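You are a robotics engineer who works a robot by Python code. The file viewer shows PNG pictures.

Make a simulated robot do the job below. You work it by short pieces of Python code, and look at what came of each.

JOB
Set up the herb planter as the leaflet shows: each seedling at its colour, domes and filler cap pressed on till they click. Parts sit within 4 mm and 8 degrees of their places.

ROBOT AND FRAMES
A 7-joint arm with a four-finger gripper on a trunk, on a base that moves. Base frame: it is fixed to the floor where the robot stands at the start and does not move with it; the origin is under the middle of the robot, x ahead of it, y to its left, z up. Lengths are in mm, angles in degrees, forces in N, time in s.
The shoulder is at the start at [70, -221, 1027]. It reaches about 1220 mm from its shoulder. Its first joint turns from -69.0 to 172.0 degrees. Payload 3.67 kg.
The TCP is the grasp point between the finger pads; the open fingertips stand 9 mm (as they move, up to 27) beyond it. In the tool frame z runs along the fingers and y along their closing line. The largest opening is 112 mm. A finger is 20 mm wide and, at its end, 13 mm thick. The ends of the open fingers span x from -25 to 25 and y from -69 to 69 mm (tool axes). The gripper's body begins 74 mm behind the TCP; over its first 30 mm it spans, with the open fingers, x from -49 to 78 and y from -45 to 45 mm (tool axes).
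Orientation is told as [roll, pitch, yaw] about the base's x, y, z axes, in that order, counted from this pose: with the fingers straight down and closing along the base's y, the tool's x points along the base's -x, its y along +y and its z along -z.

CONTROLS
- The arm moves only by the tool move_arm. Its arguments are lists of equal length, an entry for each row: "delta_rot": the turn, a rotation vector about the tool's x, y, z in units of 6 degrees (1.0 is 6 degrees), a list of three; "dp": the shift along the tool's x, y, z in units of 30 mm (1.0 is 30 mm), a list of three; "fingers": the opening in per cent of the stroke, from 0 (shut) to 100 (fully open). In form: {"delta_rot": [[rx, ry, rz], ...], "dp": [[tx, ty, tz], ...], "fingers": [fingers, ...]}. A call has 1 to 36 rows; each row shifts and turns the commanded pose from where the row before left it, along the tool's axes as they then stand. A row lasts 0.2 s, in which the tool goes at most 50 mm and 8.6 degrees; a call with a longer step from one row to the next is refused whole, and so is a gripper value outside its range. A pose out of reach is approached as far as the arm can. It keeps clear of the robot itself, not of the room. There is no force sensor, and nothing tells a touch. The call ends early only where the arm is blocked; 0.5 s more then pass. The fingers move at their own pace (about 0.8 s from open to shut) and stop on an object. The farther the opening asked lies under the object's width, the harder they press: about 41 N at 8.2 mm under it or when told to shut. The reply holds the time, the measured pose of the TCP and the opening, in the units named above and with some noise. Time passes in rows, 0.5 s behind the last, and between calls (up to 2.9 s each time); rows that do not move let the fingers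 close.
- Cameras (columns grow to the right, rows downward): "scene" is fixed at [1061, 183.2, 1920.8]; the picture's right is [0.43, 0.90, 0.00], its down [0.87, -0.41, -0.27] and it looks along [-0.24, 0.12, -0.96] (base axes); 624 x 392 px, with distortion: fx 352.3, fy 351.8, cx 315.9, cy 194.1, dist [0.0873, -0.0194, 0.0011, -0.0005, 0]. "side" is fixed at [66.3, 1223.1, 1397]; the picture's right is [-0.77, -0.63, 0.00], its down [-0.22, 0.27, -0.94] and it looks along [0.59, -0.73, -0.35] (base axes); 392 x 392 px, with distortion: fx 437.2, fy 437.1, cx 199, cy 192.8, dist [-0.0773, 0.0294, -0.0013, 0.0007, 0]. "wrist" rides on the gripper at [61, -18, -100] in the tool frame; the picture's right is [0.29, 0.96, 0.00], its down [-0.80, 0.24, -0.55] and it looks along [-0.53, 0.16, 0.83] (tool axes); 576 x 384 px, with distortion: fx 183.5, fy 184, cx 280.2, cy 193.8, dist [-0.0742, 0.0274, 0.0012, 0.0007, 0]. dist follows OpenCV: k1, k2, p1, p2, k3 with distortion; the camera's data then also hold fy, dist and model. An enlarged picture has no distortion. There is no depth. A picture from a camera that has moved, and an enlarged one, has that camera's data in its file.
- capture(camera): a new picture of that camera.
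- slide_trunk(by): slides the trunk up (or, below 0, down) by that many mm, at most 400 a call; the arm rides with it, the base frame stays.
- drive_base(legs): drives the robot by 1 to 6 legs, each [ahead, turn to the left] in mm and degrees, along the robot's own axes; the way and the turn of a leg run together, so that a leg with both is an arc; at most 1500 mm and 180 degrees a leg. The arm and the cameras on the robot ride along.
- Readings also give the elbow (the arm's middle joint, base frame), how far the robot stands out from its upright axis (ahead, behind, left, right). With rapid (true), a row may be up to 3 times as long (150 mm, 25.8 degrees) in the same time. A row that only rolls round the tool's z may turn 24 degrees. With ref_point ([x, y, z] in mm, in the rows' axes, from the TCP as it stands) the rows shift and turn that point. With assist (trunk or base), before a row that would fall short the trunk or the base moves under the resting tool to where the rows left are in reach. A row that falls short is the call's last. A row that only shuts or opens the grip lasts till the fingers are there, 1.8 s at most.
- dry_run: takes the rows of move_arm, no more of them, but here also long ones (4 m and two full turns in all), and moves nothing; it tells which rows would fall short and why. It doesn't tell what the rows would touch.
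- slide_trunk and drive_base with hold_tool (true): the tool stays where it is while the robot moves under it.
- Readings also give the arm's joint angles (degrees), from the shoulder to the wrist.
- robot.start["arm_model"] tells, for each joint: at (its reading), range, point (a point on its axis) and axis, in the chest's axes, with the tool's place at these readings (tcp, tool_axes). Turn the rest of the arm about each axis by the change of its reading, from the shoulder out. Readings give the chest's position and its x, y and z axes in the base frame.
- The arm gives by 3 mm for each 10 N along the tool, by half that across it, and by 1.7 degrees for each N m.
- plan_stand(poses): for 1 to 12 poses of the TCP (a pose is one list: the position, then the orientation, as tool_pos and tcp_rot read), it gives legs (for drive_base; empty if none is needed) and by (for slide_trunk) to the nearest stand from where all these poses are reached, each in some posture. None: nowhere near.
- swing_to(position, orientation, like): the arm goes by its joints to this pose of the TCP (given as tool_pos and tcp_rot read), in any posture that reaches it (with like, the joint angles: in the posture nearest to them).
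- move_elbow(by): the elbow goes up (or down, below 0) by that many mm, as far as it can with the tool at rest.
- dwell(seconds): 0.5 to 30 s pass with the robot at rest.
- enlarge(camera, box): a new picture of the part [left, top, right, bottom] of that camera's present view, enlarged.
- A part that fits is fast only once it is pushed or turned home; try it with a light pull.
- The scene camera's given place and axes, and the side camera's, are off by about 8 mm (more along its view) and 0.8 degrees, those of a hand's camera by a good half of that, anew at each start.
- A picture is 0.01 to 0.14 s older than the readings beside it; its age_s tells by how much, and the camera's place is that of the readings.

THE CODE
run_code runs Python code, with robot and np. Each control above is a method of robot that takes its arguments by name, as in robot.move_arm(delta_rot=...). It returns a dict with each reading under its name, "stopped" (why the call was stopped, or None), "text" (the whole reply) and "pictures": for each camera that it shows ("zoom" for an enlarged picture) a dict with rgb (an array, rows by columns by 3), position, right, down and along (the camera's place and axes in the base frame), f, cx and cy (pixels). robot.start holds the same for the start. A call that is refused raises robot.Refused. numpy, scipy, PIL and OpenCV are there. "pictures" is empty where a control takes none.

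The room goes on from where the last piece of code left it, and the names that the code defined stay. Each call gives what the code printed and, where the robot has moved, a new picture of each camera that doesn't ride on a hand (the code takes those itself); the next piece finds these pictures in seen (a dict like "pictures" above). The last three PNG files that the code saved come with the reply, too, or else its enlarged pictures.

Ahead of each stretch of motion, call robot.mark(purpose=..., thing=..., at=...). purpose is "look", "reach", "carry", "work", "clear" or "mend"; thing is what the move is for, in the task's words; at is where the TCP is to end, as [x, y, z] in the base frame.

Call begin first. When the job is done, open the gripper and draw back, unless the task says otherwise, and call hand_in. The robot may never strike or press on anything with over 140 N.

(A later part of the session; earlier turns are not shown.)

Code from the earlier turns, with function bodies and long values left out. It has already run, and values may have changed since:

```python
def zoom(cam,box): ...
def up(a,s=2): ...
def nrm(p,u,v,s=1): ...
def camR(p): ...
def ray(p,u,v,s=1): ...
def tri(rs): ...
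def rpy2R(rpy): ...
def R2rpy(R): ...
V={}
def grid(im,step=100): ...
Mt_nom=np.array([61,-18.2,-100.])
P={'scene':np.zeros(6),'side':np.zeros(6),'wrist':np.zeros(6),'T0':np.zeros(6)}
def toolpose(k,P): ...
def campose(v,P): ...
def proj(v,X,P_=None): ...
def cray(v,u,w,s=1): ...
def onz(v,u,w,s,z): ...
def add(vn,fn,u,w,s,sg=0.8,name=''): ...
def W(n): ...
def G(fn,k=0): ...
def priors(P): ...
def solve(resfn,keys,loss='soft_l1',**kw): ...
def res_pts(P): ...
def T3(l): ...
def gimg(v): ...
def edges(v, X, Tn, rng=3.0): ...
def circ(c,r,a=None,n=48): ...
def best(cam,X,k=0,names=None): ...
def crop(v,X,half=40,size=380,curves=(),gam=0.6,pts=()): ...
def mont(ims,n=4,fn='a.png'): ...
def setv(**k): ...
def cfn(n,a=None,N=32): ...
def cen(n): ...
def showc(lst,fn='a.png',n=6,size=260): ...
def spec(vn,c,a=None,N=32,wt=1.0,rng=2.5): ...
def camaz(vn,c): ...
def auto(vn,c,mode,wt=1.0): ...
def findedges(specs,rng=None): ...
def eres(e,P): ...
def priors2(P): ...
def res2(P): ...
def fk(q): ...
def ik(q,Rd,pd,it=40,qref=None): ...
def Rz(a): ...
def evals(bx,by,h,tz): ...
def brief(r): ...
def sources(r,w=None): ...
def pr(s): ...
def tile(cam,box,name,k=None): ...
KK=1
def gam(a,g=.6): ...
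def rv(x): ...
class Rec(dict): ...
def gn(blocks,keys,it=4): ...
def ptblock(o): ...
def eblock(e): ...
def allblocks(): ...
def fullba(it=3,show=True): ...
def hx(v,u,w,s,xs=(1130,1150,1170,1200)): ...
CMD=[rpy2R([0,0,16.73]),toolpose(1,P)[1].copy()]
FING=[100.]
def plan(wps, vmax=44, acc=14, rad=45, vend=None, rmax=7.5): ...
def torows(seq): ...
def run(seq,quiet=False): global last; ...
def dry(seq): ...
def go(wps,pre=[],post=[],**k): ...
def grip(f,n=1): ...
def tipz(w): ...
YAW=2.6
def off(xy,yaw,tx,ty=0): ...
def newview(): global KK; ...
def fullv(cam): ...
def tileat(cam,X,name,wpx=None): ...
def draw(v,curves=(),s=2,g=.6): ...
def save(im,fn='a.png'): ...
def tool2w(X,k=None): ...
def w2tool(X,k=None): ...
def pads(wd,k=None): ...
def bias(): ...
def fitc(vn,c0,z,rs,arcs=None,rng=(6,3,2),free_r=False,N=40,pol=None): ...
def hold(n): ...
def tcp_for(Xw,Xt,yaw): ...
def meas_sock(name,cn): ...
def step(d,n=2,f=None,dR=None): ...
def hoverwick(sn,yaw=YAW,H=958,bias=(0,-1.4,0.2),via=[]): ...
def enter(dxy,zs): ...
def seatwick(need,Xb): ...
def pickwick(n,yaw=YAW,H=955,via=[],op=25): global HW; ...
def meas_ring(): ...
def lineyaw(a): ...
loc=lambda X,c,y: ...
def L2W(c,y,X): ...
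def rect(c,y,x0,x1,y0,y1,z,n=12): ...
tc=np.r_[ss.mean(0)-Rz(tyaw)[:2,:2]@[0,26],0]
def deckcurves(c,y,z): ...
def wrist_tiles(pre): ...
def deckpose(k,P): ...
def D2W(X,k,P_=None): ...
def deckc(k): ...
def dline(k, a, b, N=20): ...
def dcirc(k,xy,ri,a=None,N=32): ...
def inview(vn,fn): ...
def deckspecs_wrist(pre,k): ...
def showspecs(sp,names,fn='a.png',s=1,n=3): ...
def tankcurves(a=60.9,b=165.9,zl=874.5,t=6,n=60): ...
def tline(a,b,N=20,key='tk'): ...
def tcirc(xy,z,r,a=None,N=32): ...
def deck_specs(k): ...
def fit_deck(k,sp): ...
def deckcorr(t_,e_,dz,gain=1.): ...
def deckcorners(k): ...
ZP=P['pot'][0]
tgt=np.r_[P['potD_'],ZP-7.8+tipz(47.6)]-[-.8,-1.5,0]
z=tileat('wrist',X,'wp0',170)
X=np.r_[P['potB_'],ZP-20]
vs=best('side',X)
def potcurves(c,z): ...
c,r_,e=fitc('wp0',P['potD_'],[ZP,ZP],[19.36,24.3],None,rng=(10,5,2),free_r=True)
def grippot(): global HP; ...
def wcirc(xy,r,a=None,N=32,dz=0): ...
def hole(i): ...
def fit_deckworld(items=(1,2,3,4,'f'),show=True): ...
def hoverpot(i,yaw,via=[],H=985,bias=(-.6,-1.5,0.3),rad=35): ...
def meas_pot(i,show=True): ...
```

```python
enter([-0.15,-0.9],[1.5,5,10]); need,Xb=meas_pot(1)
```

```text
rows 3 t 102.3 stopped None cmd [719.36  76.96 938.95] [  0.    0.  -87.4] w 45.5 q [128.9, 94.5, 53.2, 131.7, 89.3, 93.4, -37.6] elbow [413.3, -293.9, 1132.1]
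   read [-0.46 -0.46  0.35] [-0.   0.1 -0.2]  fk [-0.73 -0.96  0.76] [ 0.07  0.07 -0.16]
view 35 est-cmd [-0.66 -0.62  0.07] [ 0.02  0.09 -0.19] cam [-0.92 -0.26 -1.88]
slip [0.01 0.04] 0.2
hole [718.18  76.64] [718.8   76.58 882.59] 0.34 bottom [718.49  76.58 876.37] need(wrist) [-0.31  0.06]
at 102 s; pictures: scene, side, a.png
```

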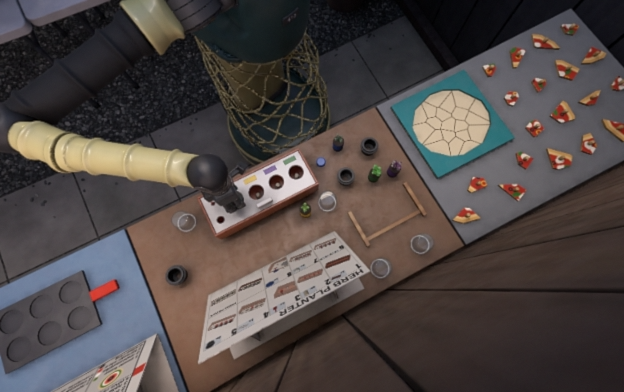

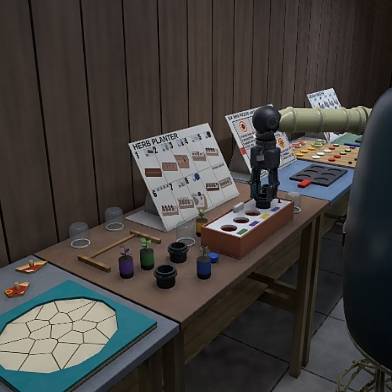

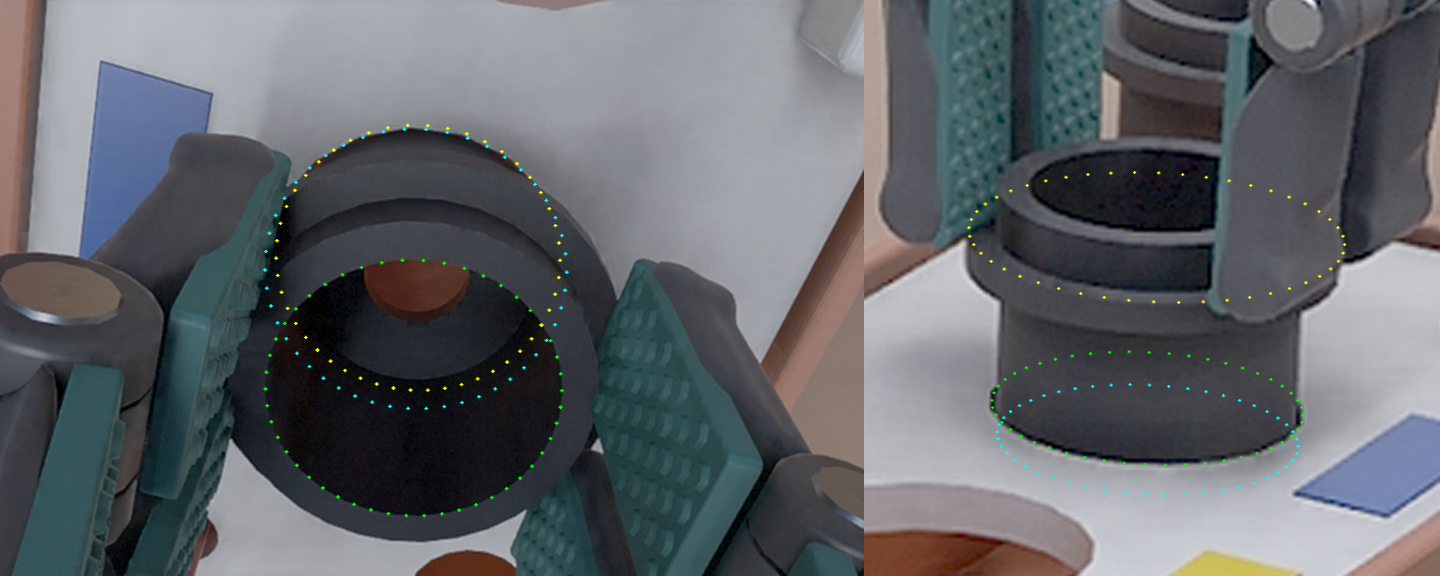

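```python
def seatpot(need,Xb,op=49):
    dz=P['dw'][3]-30-0.6-Xb[2]
    run([(CMD[1]+[need[0]*.5,need[1]*.5,dz*f],CMD[0].copy(),FING[0]) for f in(.25,.6,.88,1)])
    newview(); print('pot top',tool2w(HP))
    z=tileat('wrist',tool2w([8,0,35]),'seat%d'%KK,150); save(draw(z,[circ(tool2w(HP),19.42)[0]],1.5),'b.png')
    robot.mark(purpose='clear',thing='pot',at=(CMD[1]+[0,0,40]).tolist())
    run(grip(op),quiet=True)
def pickpot(n,yaw,via=[],H=955,rad=30,bias=(-.8,-1.2,0.4)):
    tgt=np.r_[P[n+'_'],ZP-7.2+tipz(46)]-bias
    robot.mark(purpose='reach',thing='pot',at=tgt.tolist())
    go([(np.r_[CMD[1][:2],H],None,None)]+via+[(np.r_[tgt[:2],H-8],yaw,56),(tgt,None,None)],rad=rad)
    newview(); nm='wp%d'%KK; X=np.r_[P[n+'_'],ZP]; tileat('wrist',X,nm,150)
    c,r_,e=fitc(nm,X,[ZP],[19.42],None,rng=(10,5,2)); o=w2tool(np.r_[c,ZP]); print('before grip',o,e)
    if np.linalg.norm(o[:2])<2.5: grippot()
    else: print('NOT GRIPPED')
seatpot(need,Xb)
pickpot('potC',-20)
```

```text
rows 4 t 103.3 stopped None cmd [719.2   76.99 914.58] [  0.    0.  -87.4] w 45.5 q [127.6, 94.7, 51.4, 131.6, 87.1, 91.0, -37.8] elbow [409.9, -295.5, 1131.8]
   read [-0.2  -2.39  1.82] [ 0.1  0.  -0.1]  fk [-0.08 -2.    2.53] [ 0.08 -0.09 -0.22]
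view 36 est-cmd [-0.33 -1.88  1.97] [ 0.07 -0.06 -0.16] cam [-1.07 -0.62  1.13]
pot top [718.79  75.36 896.89]
rows 18 t 108.7 stopped None cmd [ 839.64 -162.81  880.95] [  0.   0. -20.] w 62.6 q [124.5, 99.1, 55.6, 103.6, 84.2, 90.9, -137.2] elbow [377.0, -301.3, 1106.8]
   read [-1.24 -1.59  1.15] [ 0.09 -0.03 -0.1 ]  fk [-0.88 -2.44  1.75] [ 0.08 -0.14 -0.06]
view 37 est-cmd [-1.27 -1.74  1.17] [ 0.09 -0.06 -0.11] cam [-2.11 -0.64  0.04]
before grip [-0.45  0.49 20.4 ] 0.48
rows 1 t 109.8 stopped None cmd [ 839.64 -162.81  880.95] [  0.   0. -20.] w 46.4 q [124.4, 99.1, 55.3, 102.9, 84.5, 90.5, -137.8] elbow [379.5, -300.3, 1109.0]
   read [-1.24 -1.49  1.05] [ 0.22  0.03 -0.1 ]  fk [-0.7  -1.68  1.37] [ 0.15 -0.03 -0.12]
view 38 est-cmd [-1.19 -1.37  0.96] [ 0.18  0.01 -0.13] cam [-2.08 -0.54 -0.01]
[ 839.34 -164.45] [19.51] 0.1 pot top in tool [-0.95  0.01 20.2 ]
at 110 s; pictures: scene, side, b.png, a.png
```

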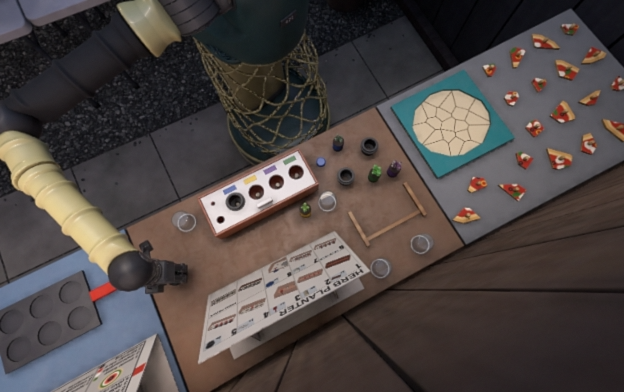

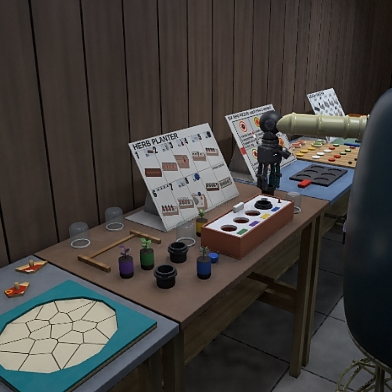

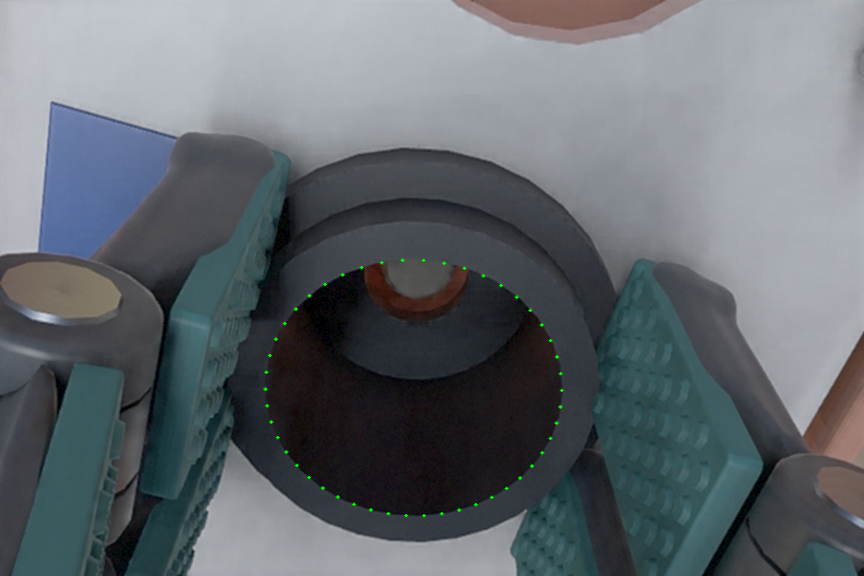

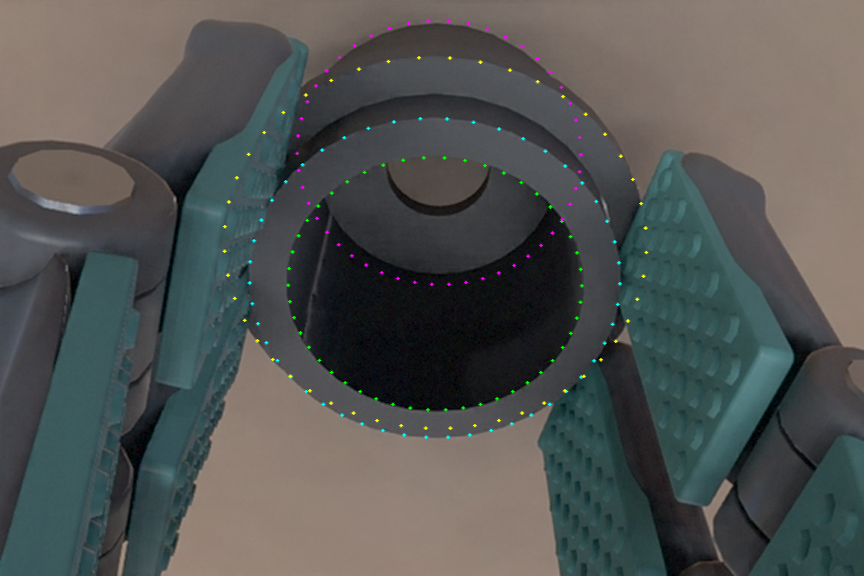

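```python
def fit3d(X0,r,cams=('side','scene'),arcs={},rng=(5,3,2)):
    P['_X']=np.array(X0,float); sp=[]
    for cam in cams:
        vn='f3%s'%cam; tileat(cam,X0,vn); R,t=campose(V[vn],P); az=np.degrees(np.arctan2(t[1]-X0[1],t[0]-X0[0]))
        for rr in np.atleast_1d(r):
            a=arcs.get(cam); a=None if a is None else (az+a[0],az+a[1])
            sp.append(dict(v=vn,fn=lambda P,rr=rr,a=a:circ(P['_X'],rr,a,40),wt=1,rng=3))
    for g in rng:
        findedges(sp,g); gn([eblock(e) for e in sp],['_X'],3)
    return P['_X'].copy(),[round(float(np.median(np.abs(eres(e,P)*.6))),2) for e in sp]
print('pot1',fit3d(hole(1)+[0,0,13],19.4),hole(1))
need,Xb=hoverpot(2,YAW,rad=[40,25],bias=(-.7,-1.0,.6))
```

```text
pot1 (array([717.92,  76.2 , 895.64]), [0.09, 0.18]) [718.8   76.58 882.59]
rows 17 t 114.3 stopped None cmd [715.36 145.46 949.19] [0.  0.  2.6] w 46.4 q [126.1, 85.8, 55.0, 134.0, 92.5, 89.1, -118.4] elbow [474.0, -274.3, 1179.4]
   read [-1.56 -2.76  0.71] [ 0.   0.  -0.1]  fk [-0.69 -3.03  0.72] [-0.03  0.05 -0.09]
view 39 est-cmd [-1.37 -2.69  0.32] [-0.01  0.   -0.1 ] cam [-2.33 -1.89 -1.24]
slip [0.03 0.02] 0.45
hole [715.48 144.23] [715.61 144.51 882.59] 0.33 bottom [714.94 142.81 886.32] need(wrist) [0.54 1.42]
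at 114 s; pictures: scene, side, a.png
```

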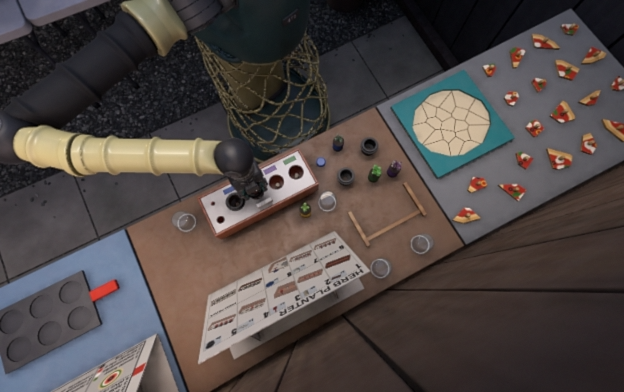

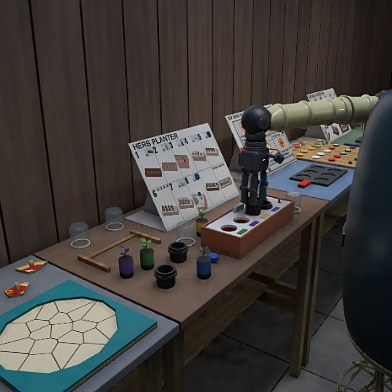

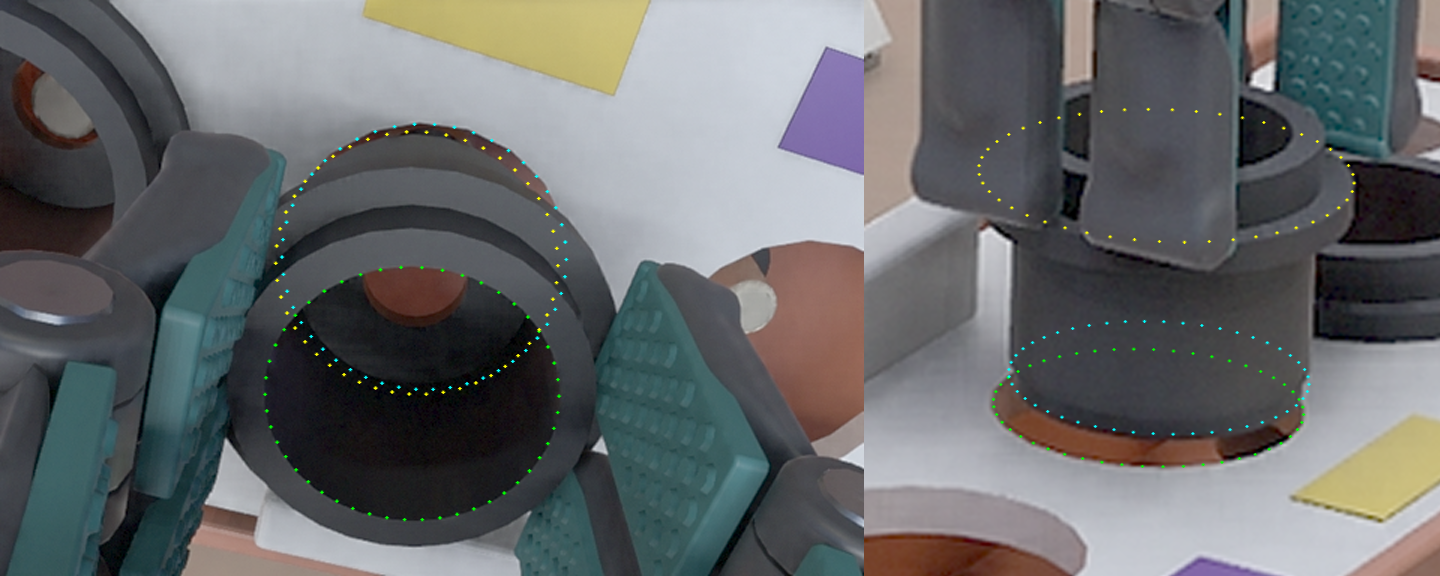

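```python
enter([0.35,1.05],[1.2,4.5,9]); need,Xb=meas_pot(2)
ez=toolpose(KK,P)[1][2]-CMD[1][2]
if ez<2 and np.linalg.norm(need)<1.1:
    seatpot(need,Xb,op=47); pickpot('potA',YAW)
```

```text
rows 3 t 115.3 stopped None cmd [715.71 146.51 940.19] [0.  0.  2.6] w 46.4 q [125.5, 85.4, 54.4, 133.9, 91.7, 88.0, -118.2] elbow [475.2, -269.7, 1176.5]
   read [ 0.59 -1.01  0.81] [ 0.   0.  -0.1]  fk [ 0.81 -1.77  1.83] [ 0.01 -0.08 -0.07]
view 40 est-cmd [ 0.32 -1.06  0.91] [ 0.02 -0.01 -0.09] cam [-1.23  0.25 -0.71]
slip [0.02 0.02] 0.48
hole [716.43 144.76] [715.61 144.51 882.59] 0.37 bottom [716.99 145.52 877.91] need(wrist) [-0.56 -0.76]
rows 4 t 116.3 stopped None cmd [715.43 146.13 914.28] [0.  0.  2.6] w 46.4 q [123.8, 85.3, 52.6, 133.9, 89.3, 85.6, -118.1] elbow [476.1, -267.1, 1175.0]
   read [-0.63 -0.93  2.42] [ 0.   0.  -0.1]  fk [ 0.18 -1.7   2.94] [-0.03 -0.   -0.04]
view 41 est-cmd [-0.48 -1.16  2.3 ] [ 0.03 -0.   -0.04] cam [-1.51 -0.55  0.77]
pot top [715.9  145.03 896.38]
rows 14 t 120.1 stopped None cmd [780.05 422.25 880.95] [0.  0.  2.6] w 62.3 q [109.0, 46.1, 60.5, 119.6, 94.2, 70.0, -96.4] elbow [712.5, -25.6, 1263.2]
   read [ 0.85 -0.45 -0.05] [ 0.1  0.1 -0.1]  fk [ 1.29 -0.77  1.1 ] [ 0.23  0.1  -0.13]
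view 42 est-cmd [ 0.67 -0.68  0.08] [ 0.18  0.07 -0.12] cam [-0.91 -0.96 -1.68]
before grip [ 0.88  0.17 19.32] 0.48
rows 1 t 120.7 stopped None cmd [780.05 422.25 880.95] [0.  0.  2.6] w 46.6 q [109.1, 46.1, 60.5, 119.5, 94.2, 70.1, -96.5] elbow [712.6, -28.3, 1267.6]
   read [ 0.35 -1.75  0.95] [ 0.1  0.1 -0.2]  fk [ 2.54 -1.15  2.37] [ 0.16 -0.04 -0.13]
view 43 est-cmd [ 0.96 -1.27  1.21] [ 0.14  0.05 -0.18] cam [-1.   -0.53 -0.57]
[780.12 421.37] [19.59] 0.13 pot top in tool [ 0.86  0.37 20.45]
at 121 s; pictures: scene, side, b.png, a.png
```

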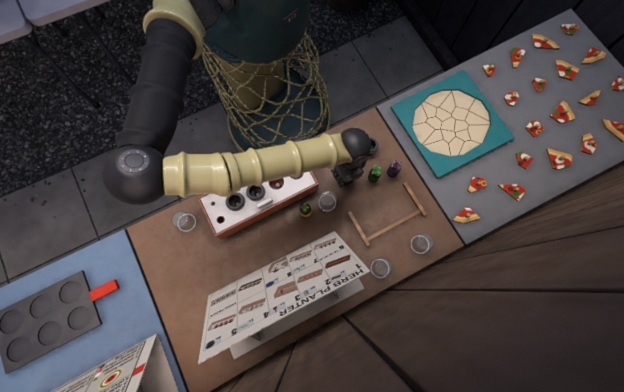

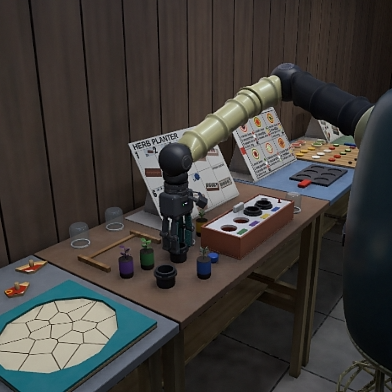

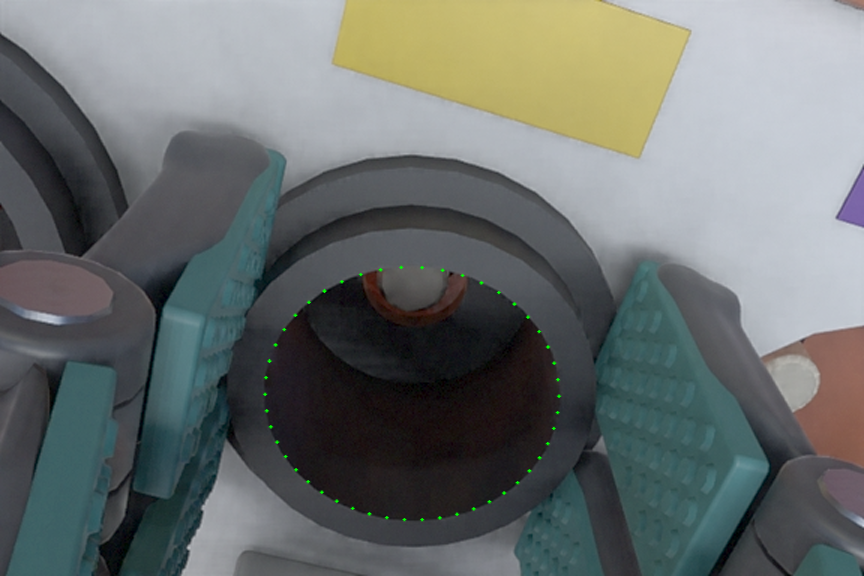

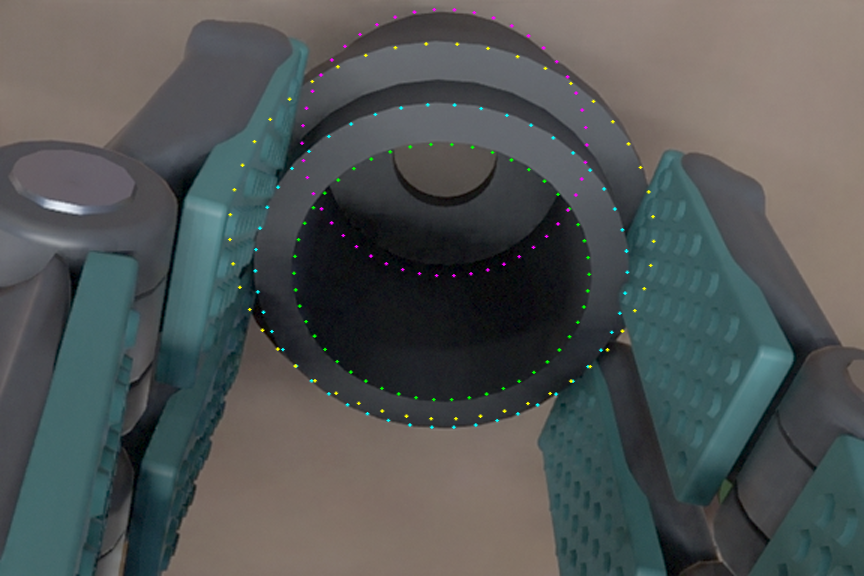

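```python
CAMT=Mt_nom+P['wrist'][:3]
def rescale(H,r_fit,r_true,w=.7): s=1+(r_true/r_fit-1)*w; return CAMT+(H-CAMT)*s
HP=rescale(HP,19.59,19.45); print(HP)
need,Xb=hoverpot(3,YAW,rad=[40,25],bias=(-.3,-1.2,.6))
```

```text
[ 1.19  0.29 19.86]
rows 14 t 123.9 stopped None cmd [713.93 213.4  948.86] [0.  0.  2.6] w 46.6 q [121.6, 76.3, 57.9, 134.4, 94.4, 84.0, -109.9] elbow [537.9, -233.3, 1218.4]
   read [ 0.17 -1.7   1.14] [ 0.2   0.11 -0.2 ]  fk [-0.46 -1.17  0.93] [ 0.21  0.11 -0.18]
view 44 est-cmd [-0.23 -1.51  0.93] [ 0.18  0.14 -0.2 ] cam [-0.57 -1.83  0.5 ]
slip [-0.02  0.06] 0.27
hole [712.27 212.29] [712.42 212.43 882.59] 0.35 bottom [712.35 212.32 886.93] need(wrist) [-0.08 -0.03]
at 124 s; pictures: scene, side, a.png
```

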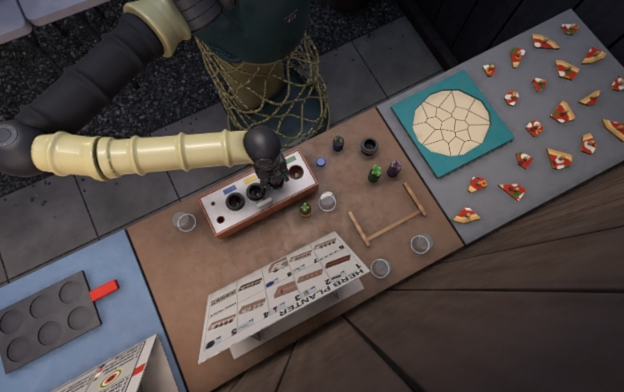

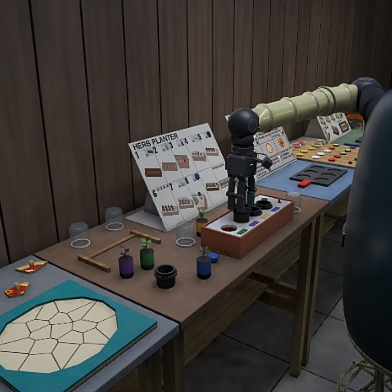

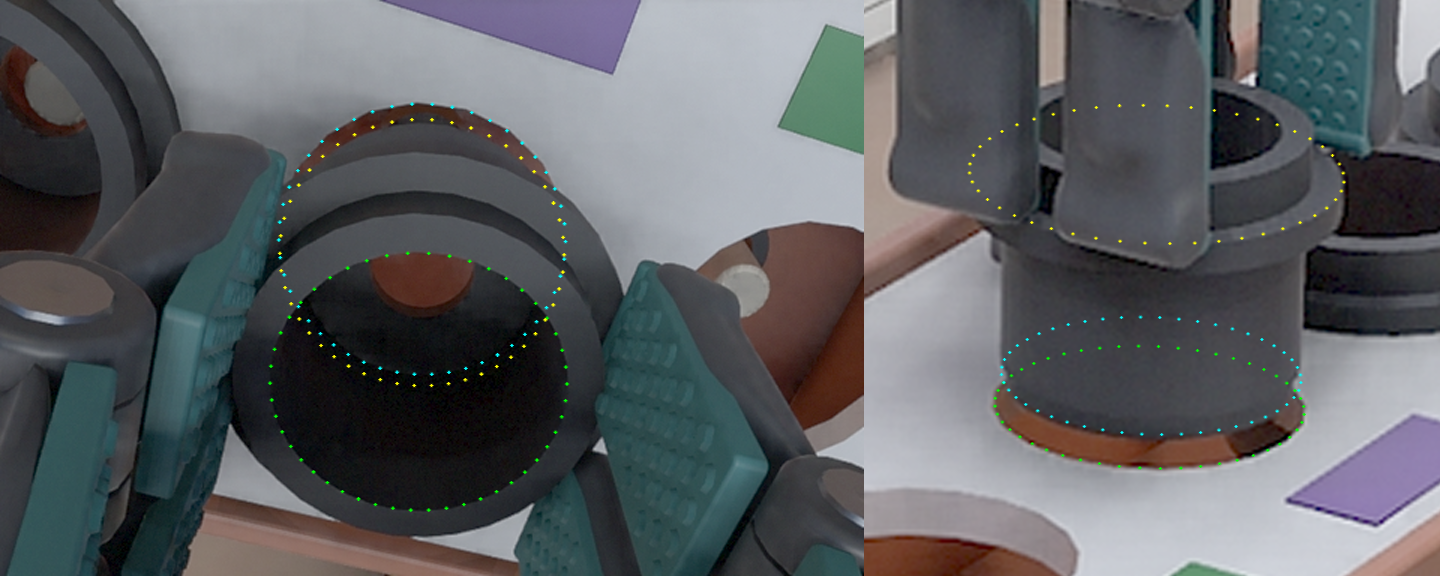

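```python
enter([-0.3,-0.1],[2,5,10]); need,Xb=meas_pot(3)
ez=toolpose(KK,P)[1][2]-CMD[1][2]
if ez<2 and np.linalg.norm(need)<1.1:
    seatpot(need,Xb,op=47); pickpot('potB',YAW,bias=(0,-1.0,.6))
```

```text
rows 3 t 124.7 stopped None cmd [713.63 213.3  938.86] [0.  0.  2.6] w 46.6 q [121.0, 76.3, 57.2, 134.6, 93.3, 83.2, -109.7] elbow [537.4, -234.6, 1218.5]
   read [ 0.57 -1.8   2.14] [ 0.2   0.11 -0.  ]  fk [-0.89 -1.1   1.17] [ 0.14  0.05 -0.14]
view 45 est-cmd [-0.62 -1.35  1.43] [ 0.19  0.09 -0.08] cam [-2.48 -0.94  0.51]
slip [-0.03  0.05] 0.24
hole [712.11 212.68] [712.42 212.43 882.59] 0.35 bottom [711.7  212.39 877.43] need(wrist) [0.41 0.29]
rows 4 t 125.7 stopped None cmd [713.83 213.45 913.43] [0.  0.  2.6] w 46.6 q [119.2, 76.0, 55.6, 134.4, 90.8, 80.9, -109.4] elbow [541.9, -233.0, 1213.7]
   read [ 1.27 -1.75  2.57] [ 0.1  0.1 -0.3]  fk [-0.1  -1.19  2.37] [ 0.17  0.03 -0.23]
view 46 est-cmd [ 0.36 -1.47  2.3 ] [ 0.15  0.06 -0.24] cam [-0.52 -1.48  1.6 ]
pot top [712.97 212.27 895.86]
rows 15 t 129.8 stopped None cmd [719.05 537.56 880.75] [0.  0.  2.6] w 62.4 q [107.4, 32.4, 63.7, 119.0, 95.2, 68.6, -83.4] elbow [753.4, 89.6, 1275.6]
   read [ 1.05 -0.26  0.85] [-0.2  -0.11 -0.2 ]  fk [-0.18 -0.11  0.22] [-0.07 -0.08 -0.26]
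view 47 est-cmd [ 0.13 -0.09  0.4 ] [-0.11 -0.1  -0.22] cam [-1.08  0.28 -0.16]
before grip [ 0.84 -0.51 19.43] 0.47
rows 1 t 130.3 stopped None cmd [719.05 537.56 880.75] [0.  0.  2.6] w 46.6 q [107.5, 32.4, 63.7, 119.1, 95.3, 68.6, -83.4] elbow [750.8, 89.7, 1275.2]
   read [1.05 0.24 1.95] [-0.2  -0.11 -0.2 ]  fk [-1.04 -0.04  1.02] [-0.08 -0.05 -0.2 ]
view 48 est-cmd [-0.19  0.12  1.25] [-0.14 -0.08 -0.22] cam [-0.97  0.18  0.3 ]
[718.94 537.88] [19.52] 0.16 pot top in tool [-0.06  0.26 20.28]
at 130 s; pictures: scene, side, b.png, a.png
```

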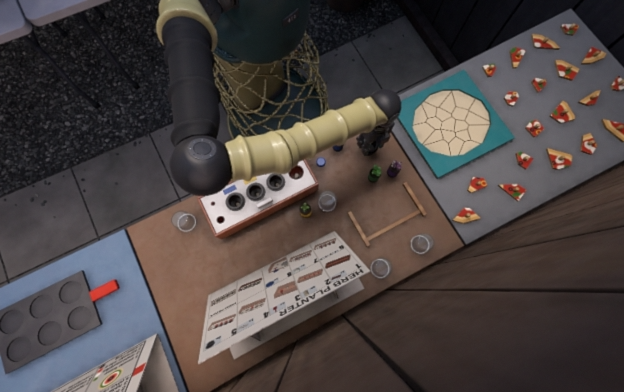

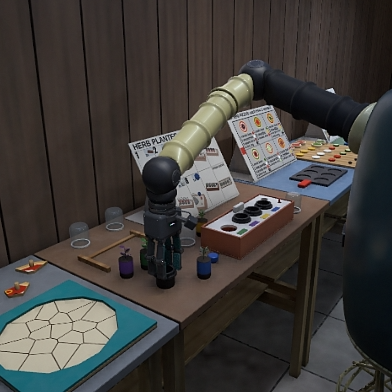

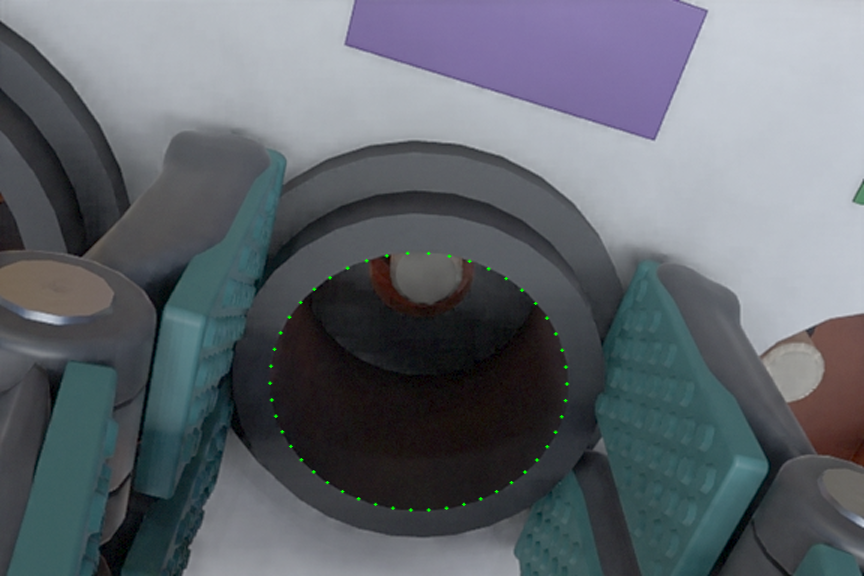

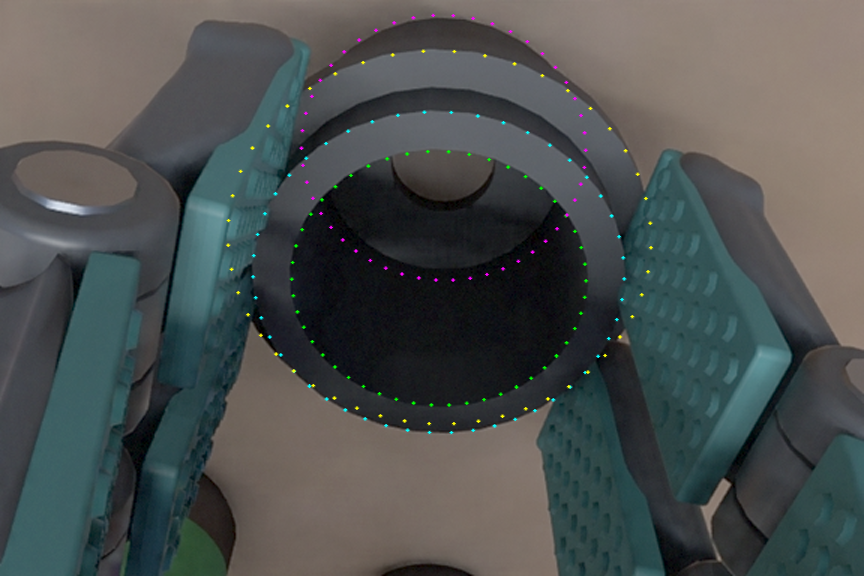

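```python
HP=rescale(HP,19.52,19.45)
need,Xb=hoverpot(4,YAW,rad=[35,25],bias=(-.3,-1.2,.8))
```

```text
rows 15 t 133.7 stopped None cmd [709.65 281.35 948.78] [0.  0.  2.6] w 46.6 q [119.5, 66.6, 59.5, 134.2, 95.9, 80.1, -101.6] elbow [595.1, -181.8, 1253.2]
   read [ 0.05 -1.55  0.62] [-0.2  -0.11 -0.2 ]  fk [ 0.32 -1.73  1.42] [-0.1  -0.11 -0.27]
view 49 est-cmd [ 0.15 -1.39  0.71] [-0.12 -0.1  -0.24] cam [ 0.02 -0.38 -0.51]
slip [-0.01  0.03] 0.17
hole [709.26 280.29] [709.23 280.36 882.59] 0.31 bottom [709.8  280.04 886.51] need(wrist) [-0.55  0.25]
at 134 s; pictures: scene, side, a.png
```

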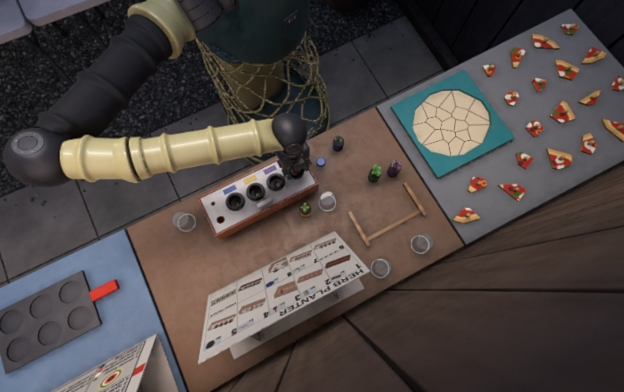

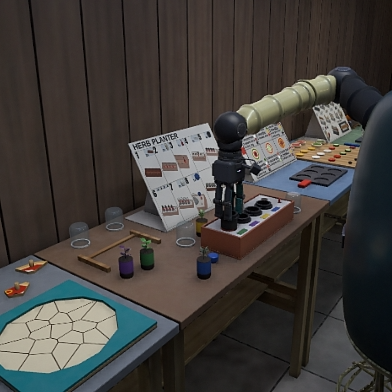

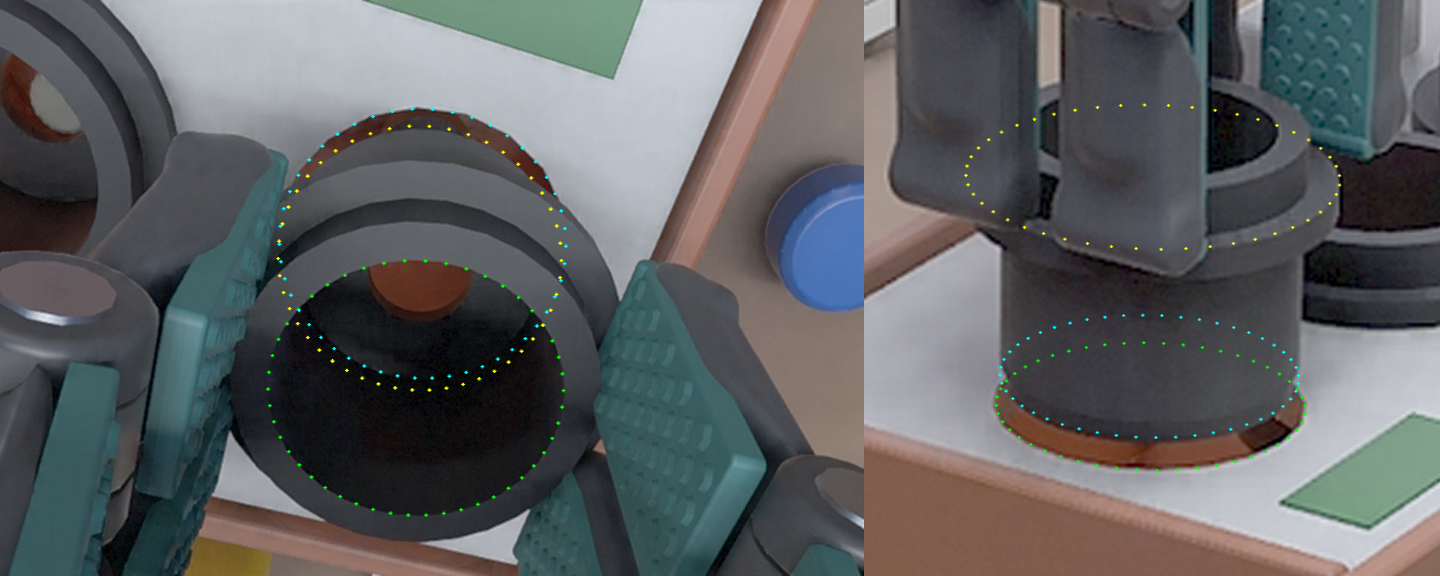

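```python
enter([-0.5,0.15],[2,5,10]); need,Xb=meas_pot(4)
ez=toolpose(KK,P)[1][2]-CMD[1][2]
if ez<2 and np.linalg.norm(need)<1.1: seatpot(need,Xb,op=47)
# pot floor from the wrist picture of pot D on the table
c,r_,e=fitc('wp0',[993.26,-171.03],[ZP],[19.45],None)
ims=[crop(V['wp0'],np.r_[c,835],22,500,curves=[circ(np.r_[c,z_],19.45)[0] for z_ in(821.5,824.5)]+[circ(np.r_[c,822.5],8)[0]],gam=.35)]
SE={}
for n in['blue','yellow','green','purple']:
    X0=np.r_[P[n+'_']+[1,0.5],869]; X,e=fit3d(X0,18.3,arcs={'side':(-110,110),'scene':(-80,80)}); SE[n]=X; print(n,X,e)
    if n in('blue','purple','yellow'):
        ims.append(crop(V['f3side'],X-[0,0,5],50,500,curves=[circ(X,18.3)[0],circ(np.r_[X[:2],820],18.3)[0],circ(np.r_[X[:2],905],20)[0]],gam=.5))
        ims.append(crop(V['f3scene'],X,40,500,curves=[circ(X,18.3)[0],circ(np.r_[X[:2],905],20)[0]],gam=.5))
mont(ims,4,'c.png')
```

```text
rows 3 t 134.6 stopped None cmd [709.15 281.5  938.78] [0.  0.  2.6] w 46.6 q [118.7, 66.6, 58.9, 134.3, 94.8, 79.2, -101.4] elbow [599.5, -178.1, 1248.2]
   read [ 0.85 -2.2   0.62] [-0.2  -0.01 -0.2 ]  fk [ 0.42 -1.88  0.77] [ 0.02 -0.06 -0.28]
view 50 est-cmd [ 0.49 -1.72  0.67] [-0.05 -0.07 -0.26] cam [-0.07 -0.42  0.58]
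slip [-0.    0.03] 0.17
hole [709.69 280.23] [709.23 280.36 882.59] 0.35 bottom [709.61 279.94 876.47] need(wrist) [0.08 0.29]
rows 4 t 135.5 stopped None cmd [709.19 281.65 914.31] [0.  0.  2.6] w 46.6 q [117.0, 66.1, 57.5, 134.2, 92.3, 77.3, -100.9] elbow [602.2, -176.8, 1241.7]
   read [ 0.31 -1.05  1.99] [-0.2  -0.11 -0.2 ]  fk [ 0.79 -1.15  2.74] [-0.03 -0.17 -0.18]
view 51 est-cmd [ 0.44 -0.84  2.21] [-0.06 -0.12 -0.22] cam [0.03 0.2  1.57]
pot top [709.56 280.99 896.53]
blue [667.37 449.02 869.24] [0.1, 0.3]
yellow [825.48 258.02 867.92] [0.08, 0.09]
green [813.52 506.5  869.44] [0.23, 0.26]
purple [824.66 570.26 868.32] [0.08, 0.43]
at 137 s; pictures: scene, side, a.png, b.png, c.png
```

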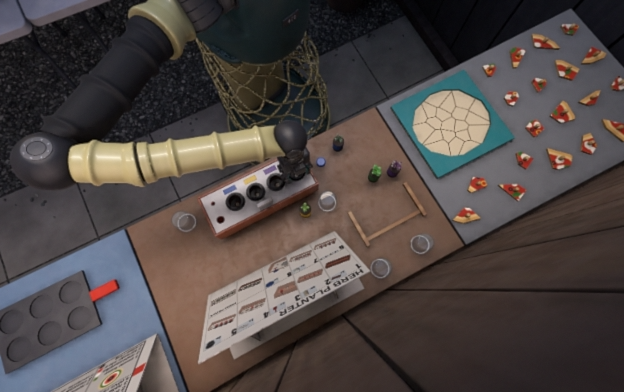

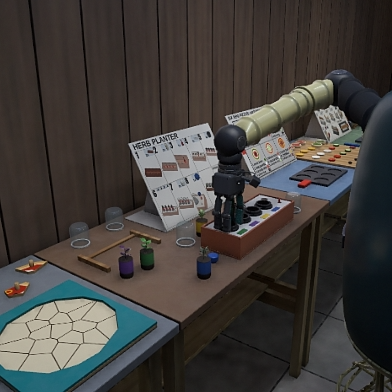

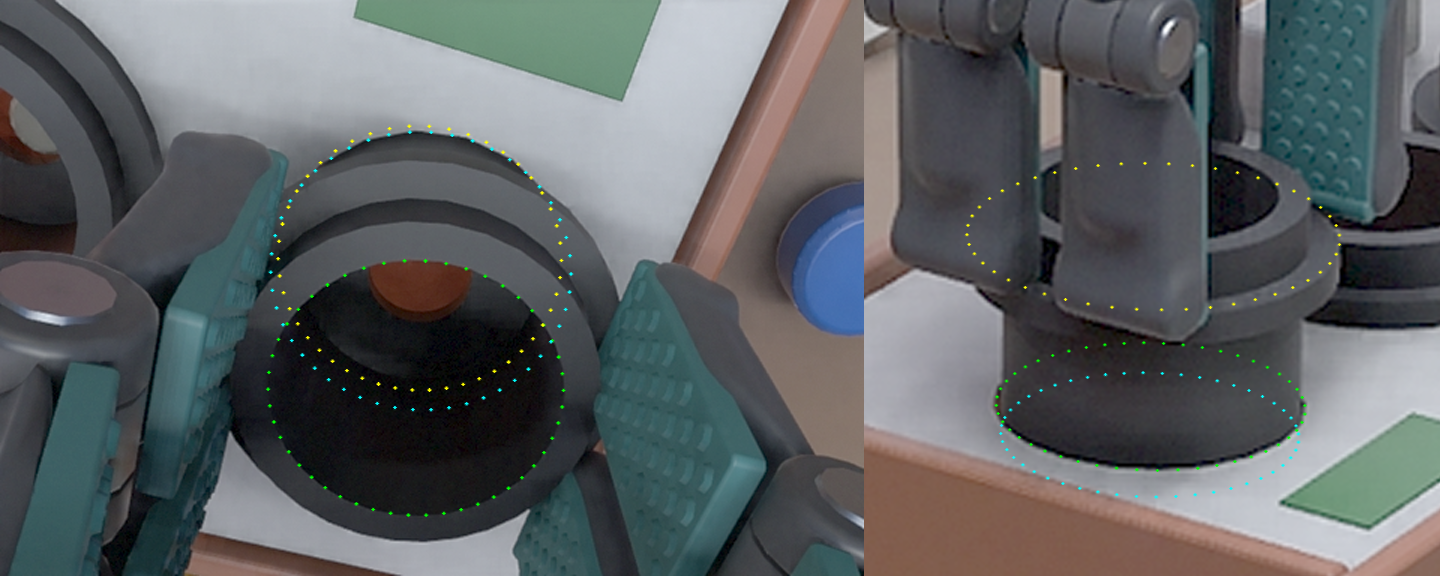

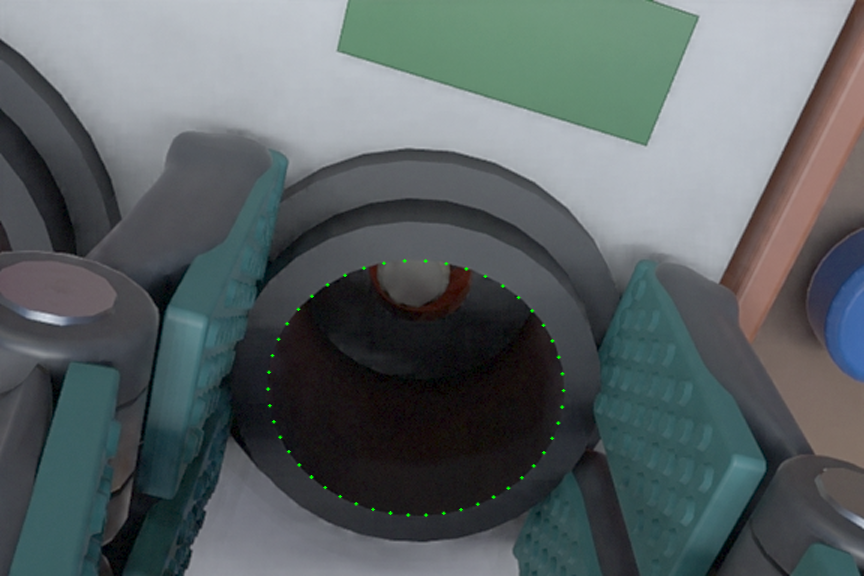

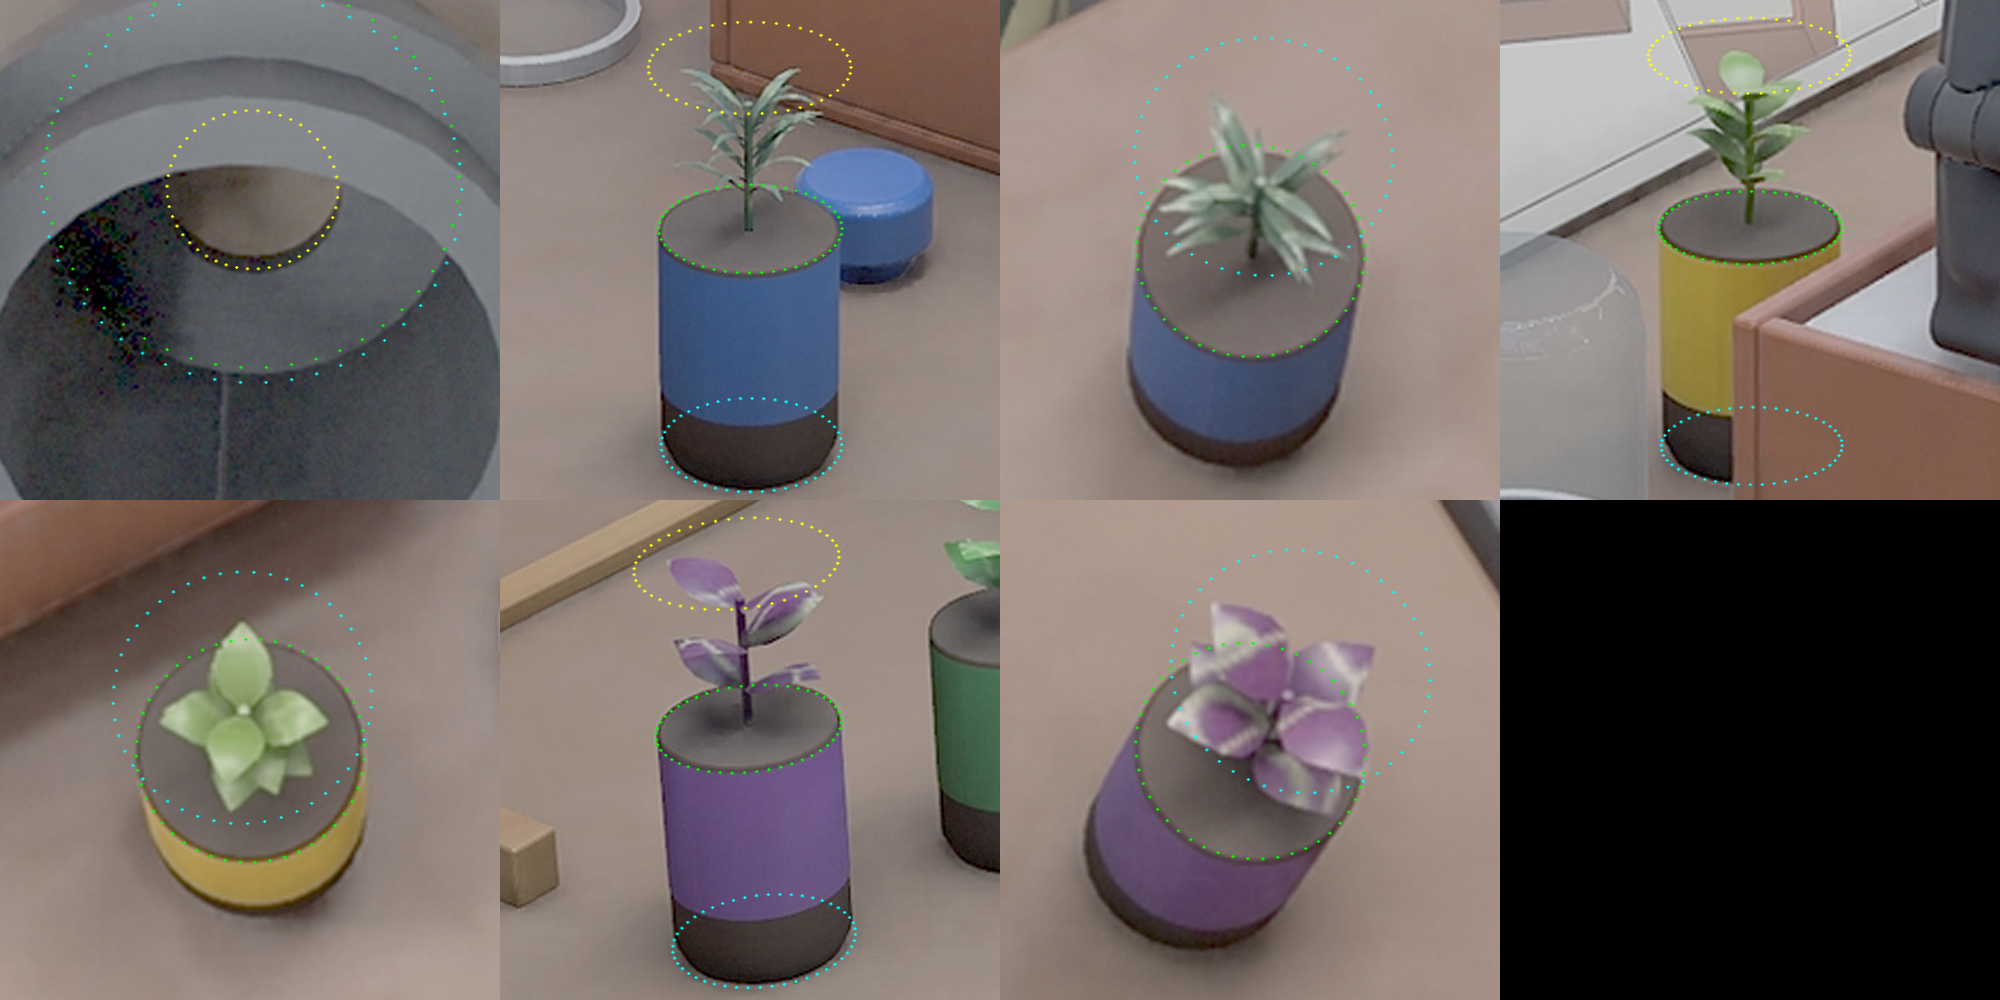

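```python
ZS=868.7
for n in SE:
    # put the estimate on the known height along the scene camera's ray
    o=campose(V['scene0'],P)[1]; X=SE[n]; P[n+'_']=(o+(X-o)*(ZS-o[2])/(X[2]-o[2]))[:2]; print(n,P[n+'_'])
def seedcurves(X): return [circ(X,18)[0],circ(X-[0,0,48],17.8)[0]]
def pickseed(n,yaw=YAW,H=985,H0=None,via=[],bias=(0,-.9,.6),rad=32):
    global HS
    tgt=np.r_[P[n+'_'],ZS-9.3+tipz(34)]-bias
    robot.mark(purpose='reach',thing=n+' seedling',at=tgt.tolist())
    go([(np.r_[CMD[1][:2],H0 or H],None,None)]+via+[(np.r_[tgt[:2],H-10],yaw,42),(tgt,None,None)],rad=rad)
    newview(); nm='wsd%d'%KK; X=np.r_[P[n+'_'],ZS]; z=tileat('wrist',X,nm,130)
    c,r_,e=fitc(nm,X,[ZS-.3],[18],[[(-110,110)]],rng=(10,5,2)); o=w2tool(np.r_[c,ZS]); print('before grip',o,e)
    if np.linalg.norm(o[:2])>2.8: print('NOT GRIPPED'); save(draw(z,seedcurves(np.r_[c,ZS]),1.5)); return
    run(grip(22)); newview(); nm='wsd%d'%KK; X=tool2w([o[0],0,o[2]]); X[2]=ZS; z=tileat('wrist',X,nm,130)
    c,r_,e=fitc(nm,X,[ZS-.3],[18],[[(-60,110)]],rng=(8,4,2)); HS=w2tool(np.r_[c,ZS]); print('in hand',HS,e)
    save(draw(z,seedcurves(np.r_[c,ZS]),1.5))
pickseed('blue',H=975,H0=960)
PT_={}
for i in(1,2,3,4):
    PT_[i],e=fit3d(hole(i)+[0,0,13],19.45); print(i,PT_[i],PT_[i]-hole(i),e)
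```

```text
blue [667.17 449.15]
yellow [825.65 257.97]
green [813.35 506.72]
purple [824.75 570.12]
rows 12 t 139.5 stopped None cmd [667.17 450.05 886.17] [0.  0.  2.6] w 47.4 q [110.1, 42.3, 61.6, 131.6, 91.6, 69.6, -80.5] elbow [722.9, 1.1, 1276.7]
   read [0.63 0.25 1.33] [ 0.01 -0.3   0.  ]  fk [-1.47 -0.48  1.44] [-0.09 -0.16 -0.04]
view 52 est-cmd [-0.64 -0.08  1.24] [-0.02 -0.26 -0.02] cam [-1.51  0.04  0.67]
before grip [-0.86 -0.95 18.72] 0.4
rows 1 t 140.0 stopped None cmd [667.17 450.05 886.17] [0.  0.  2.6] w 34.3 q [110.1, 42.4, 61.6, 131.6, 91.5, 69.5, -80.6] elbow [724.8, 1.6, 1275.2]
   read [ 0.93 -0.05  1.23] [ 0.01 -0.3   0.  ]  fk [-0.75 -0.69  1.51] [ 0.08 -0.22 -0.  ]
view 53 est-cmd [-0.19 -0.35  1.21] [ 0.05 -0.28 -0.  ] cam [-1.32 -0.29  0.58]
in hand [-0.68  0.22 18.68] 0.2
1 [717.95  76.17 895.64] [-0.84 -0.41 13.05] [0.13, 0.25]
2 [715.72 143.09 895.56] [ 0.11 -1.42 12.97] [0.16, 0.24]
3 [713.24 210.63 895.72] [ 0.82 -1.81 13.13] [0.19, 0.21]
4 [710.02 280.5  895.73] [ 0.79  0.14 13.14] [0.22, 0.24]
at 140 s; pictures: scene, side, a.png
```

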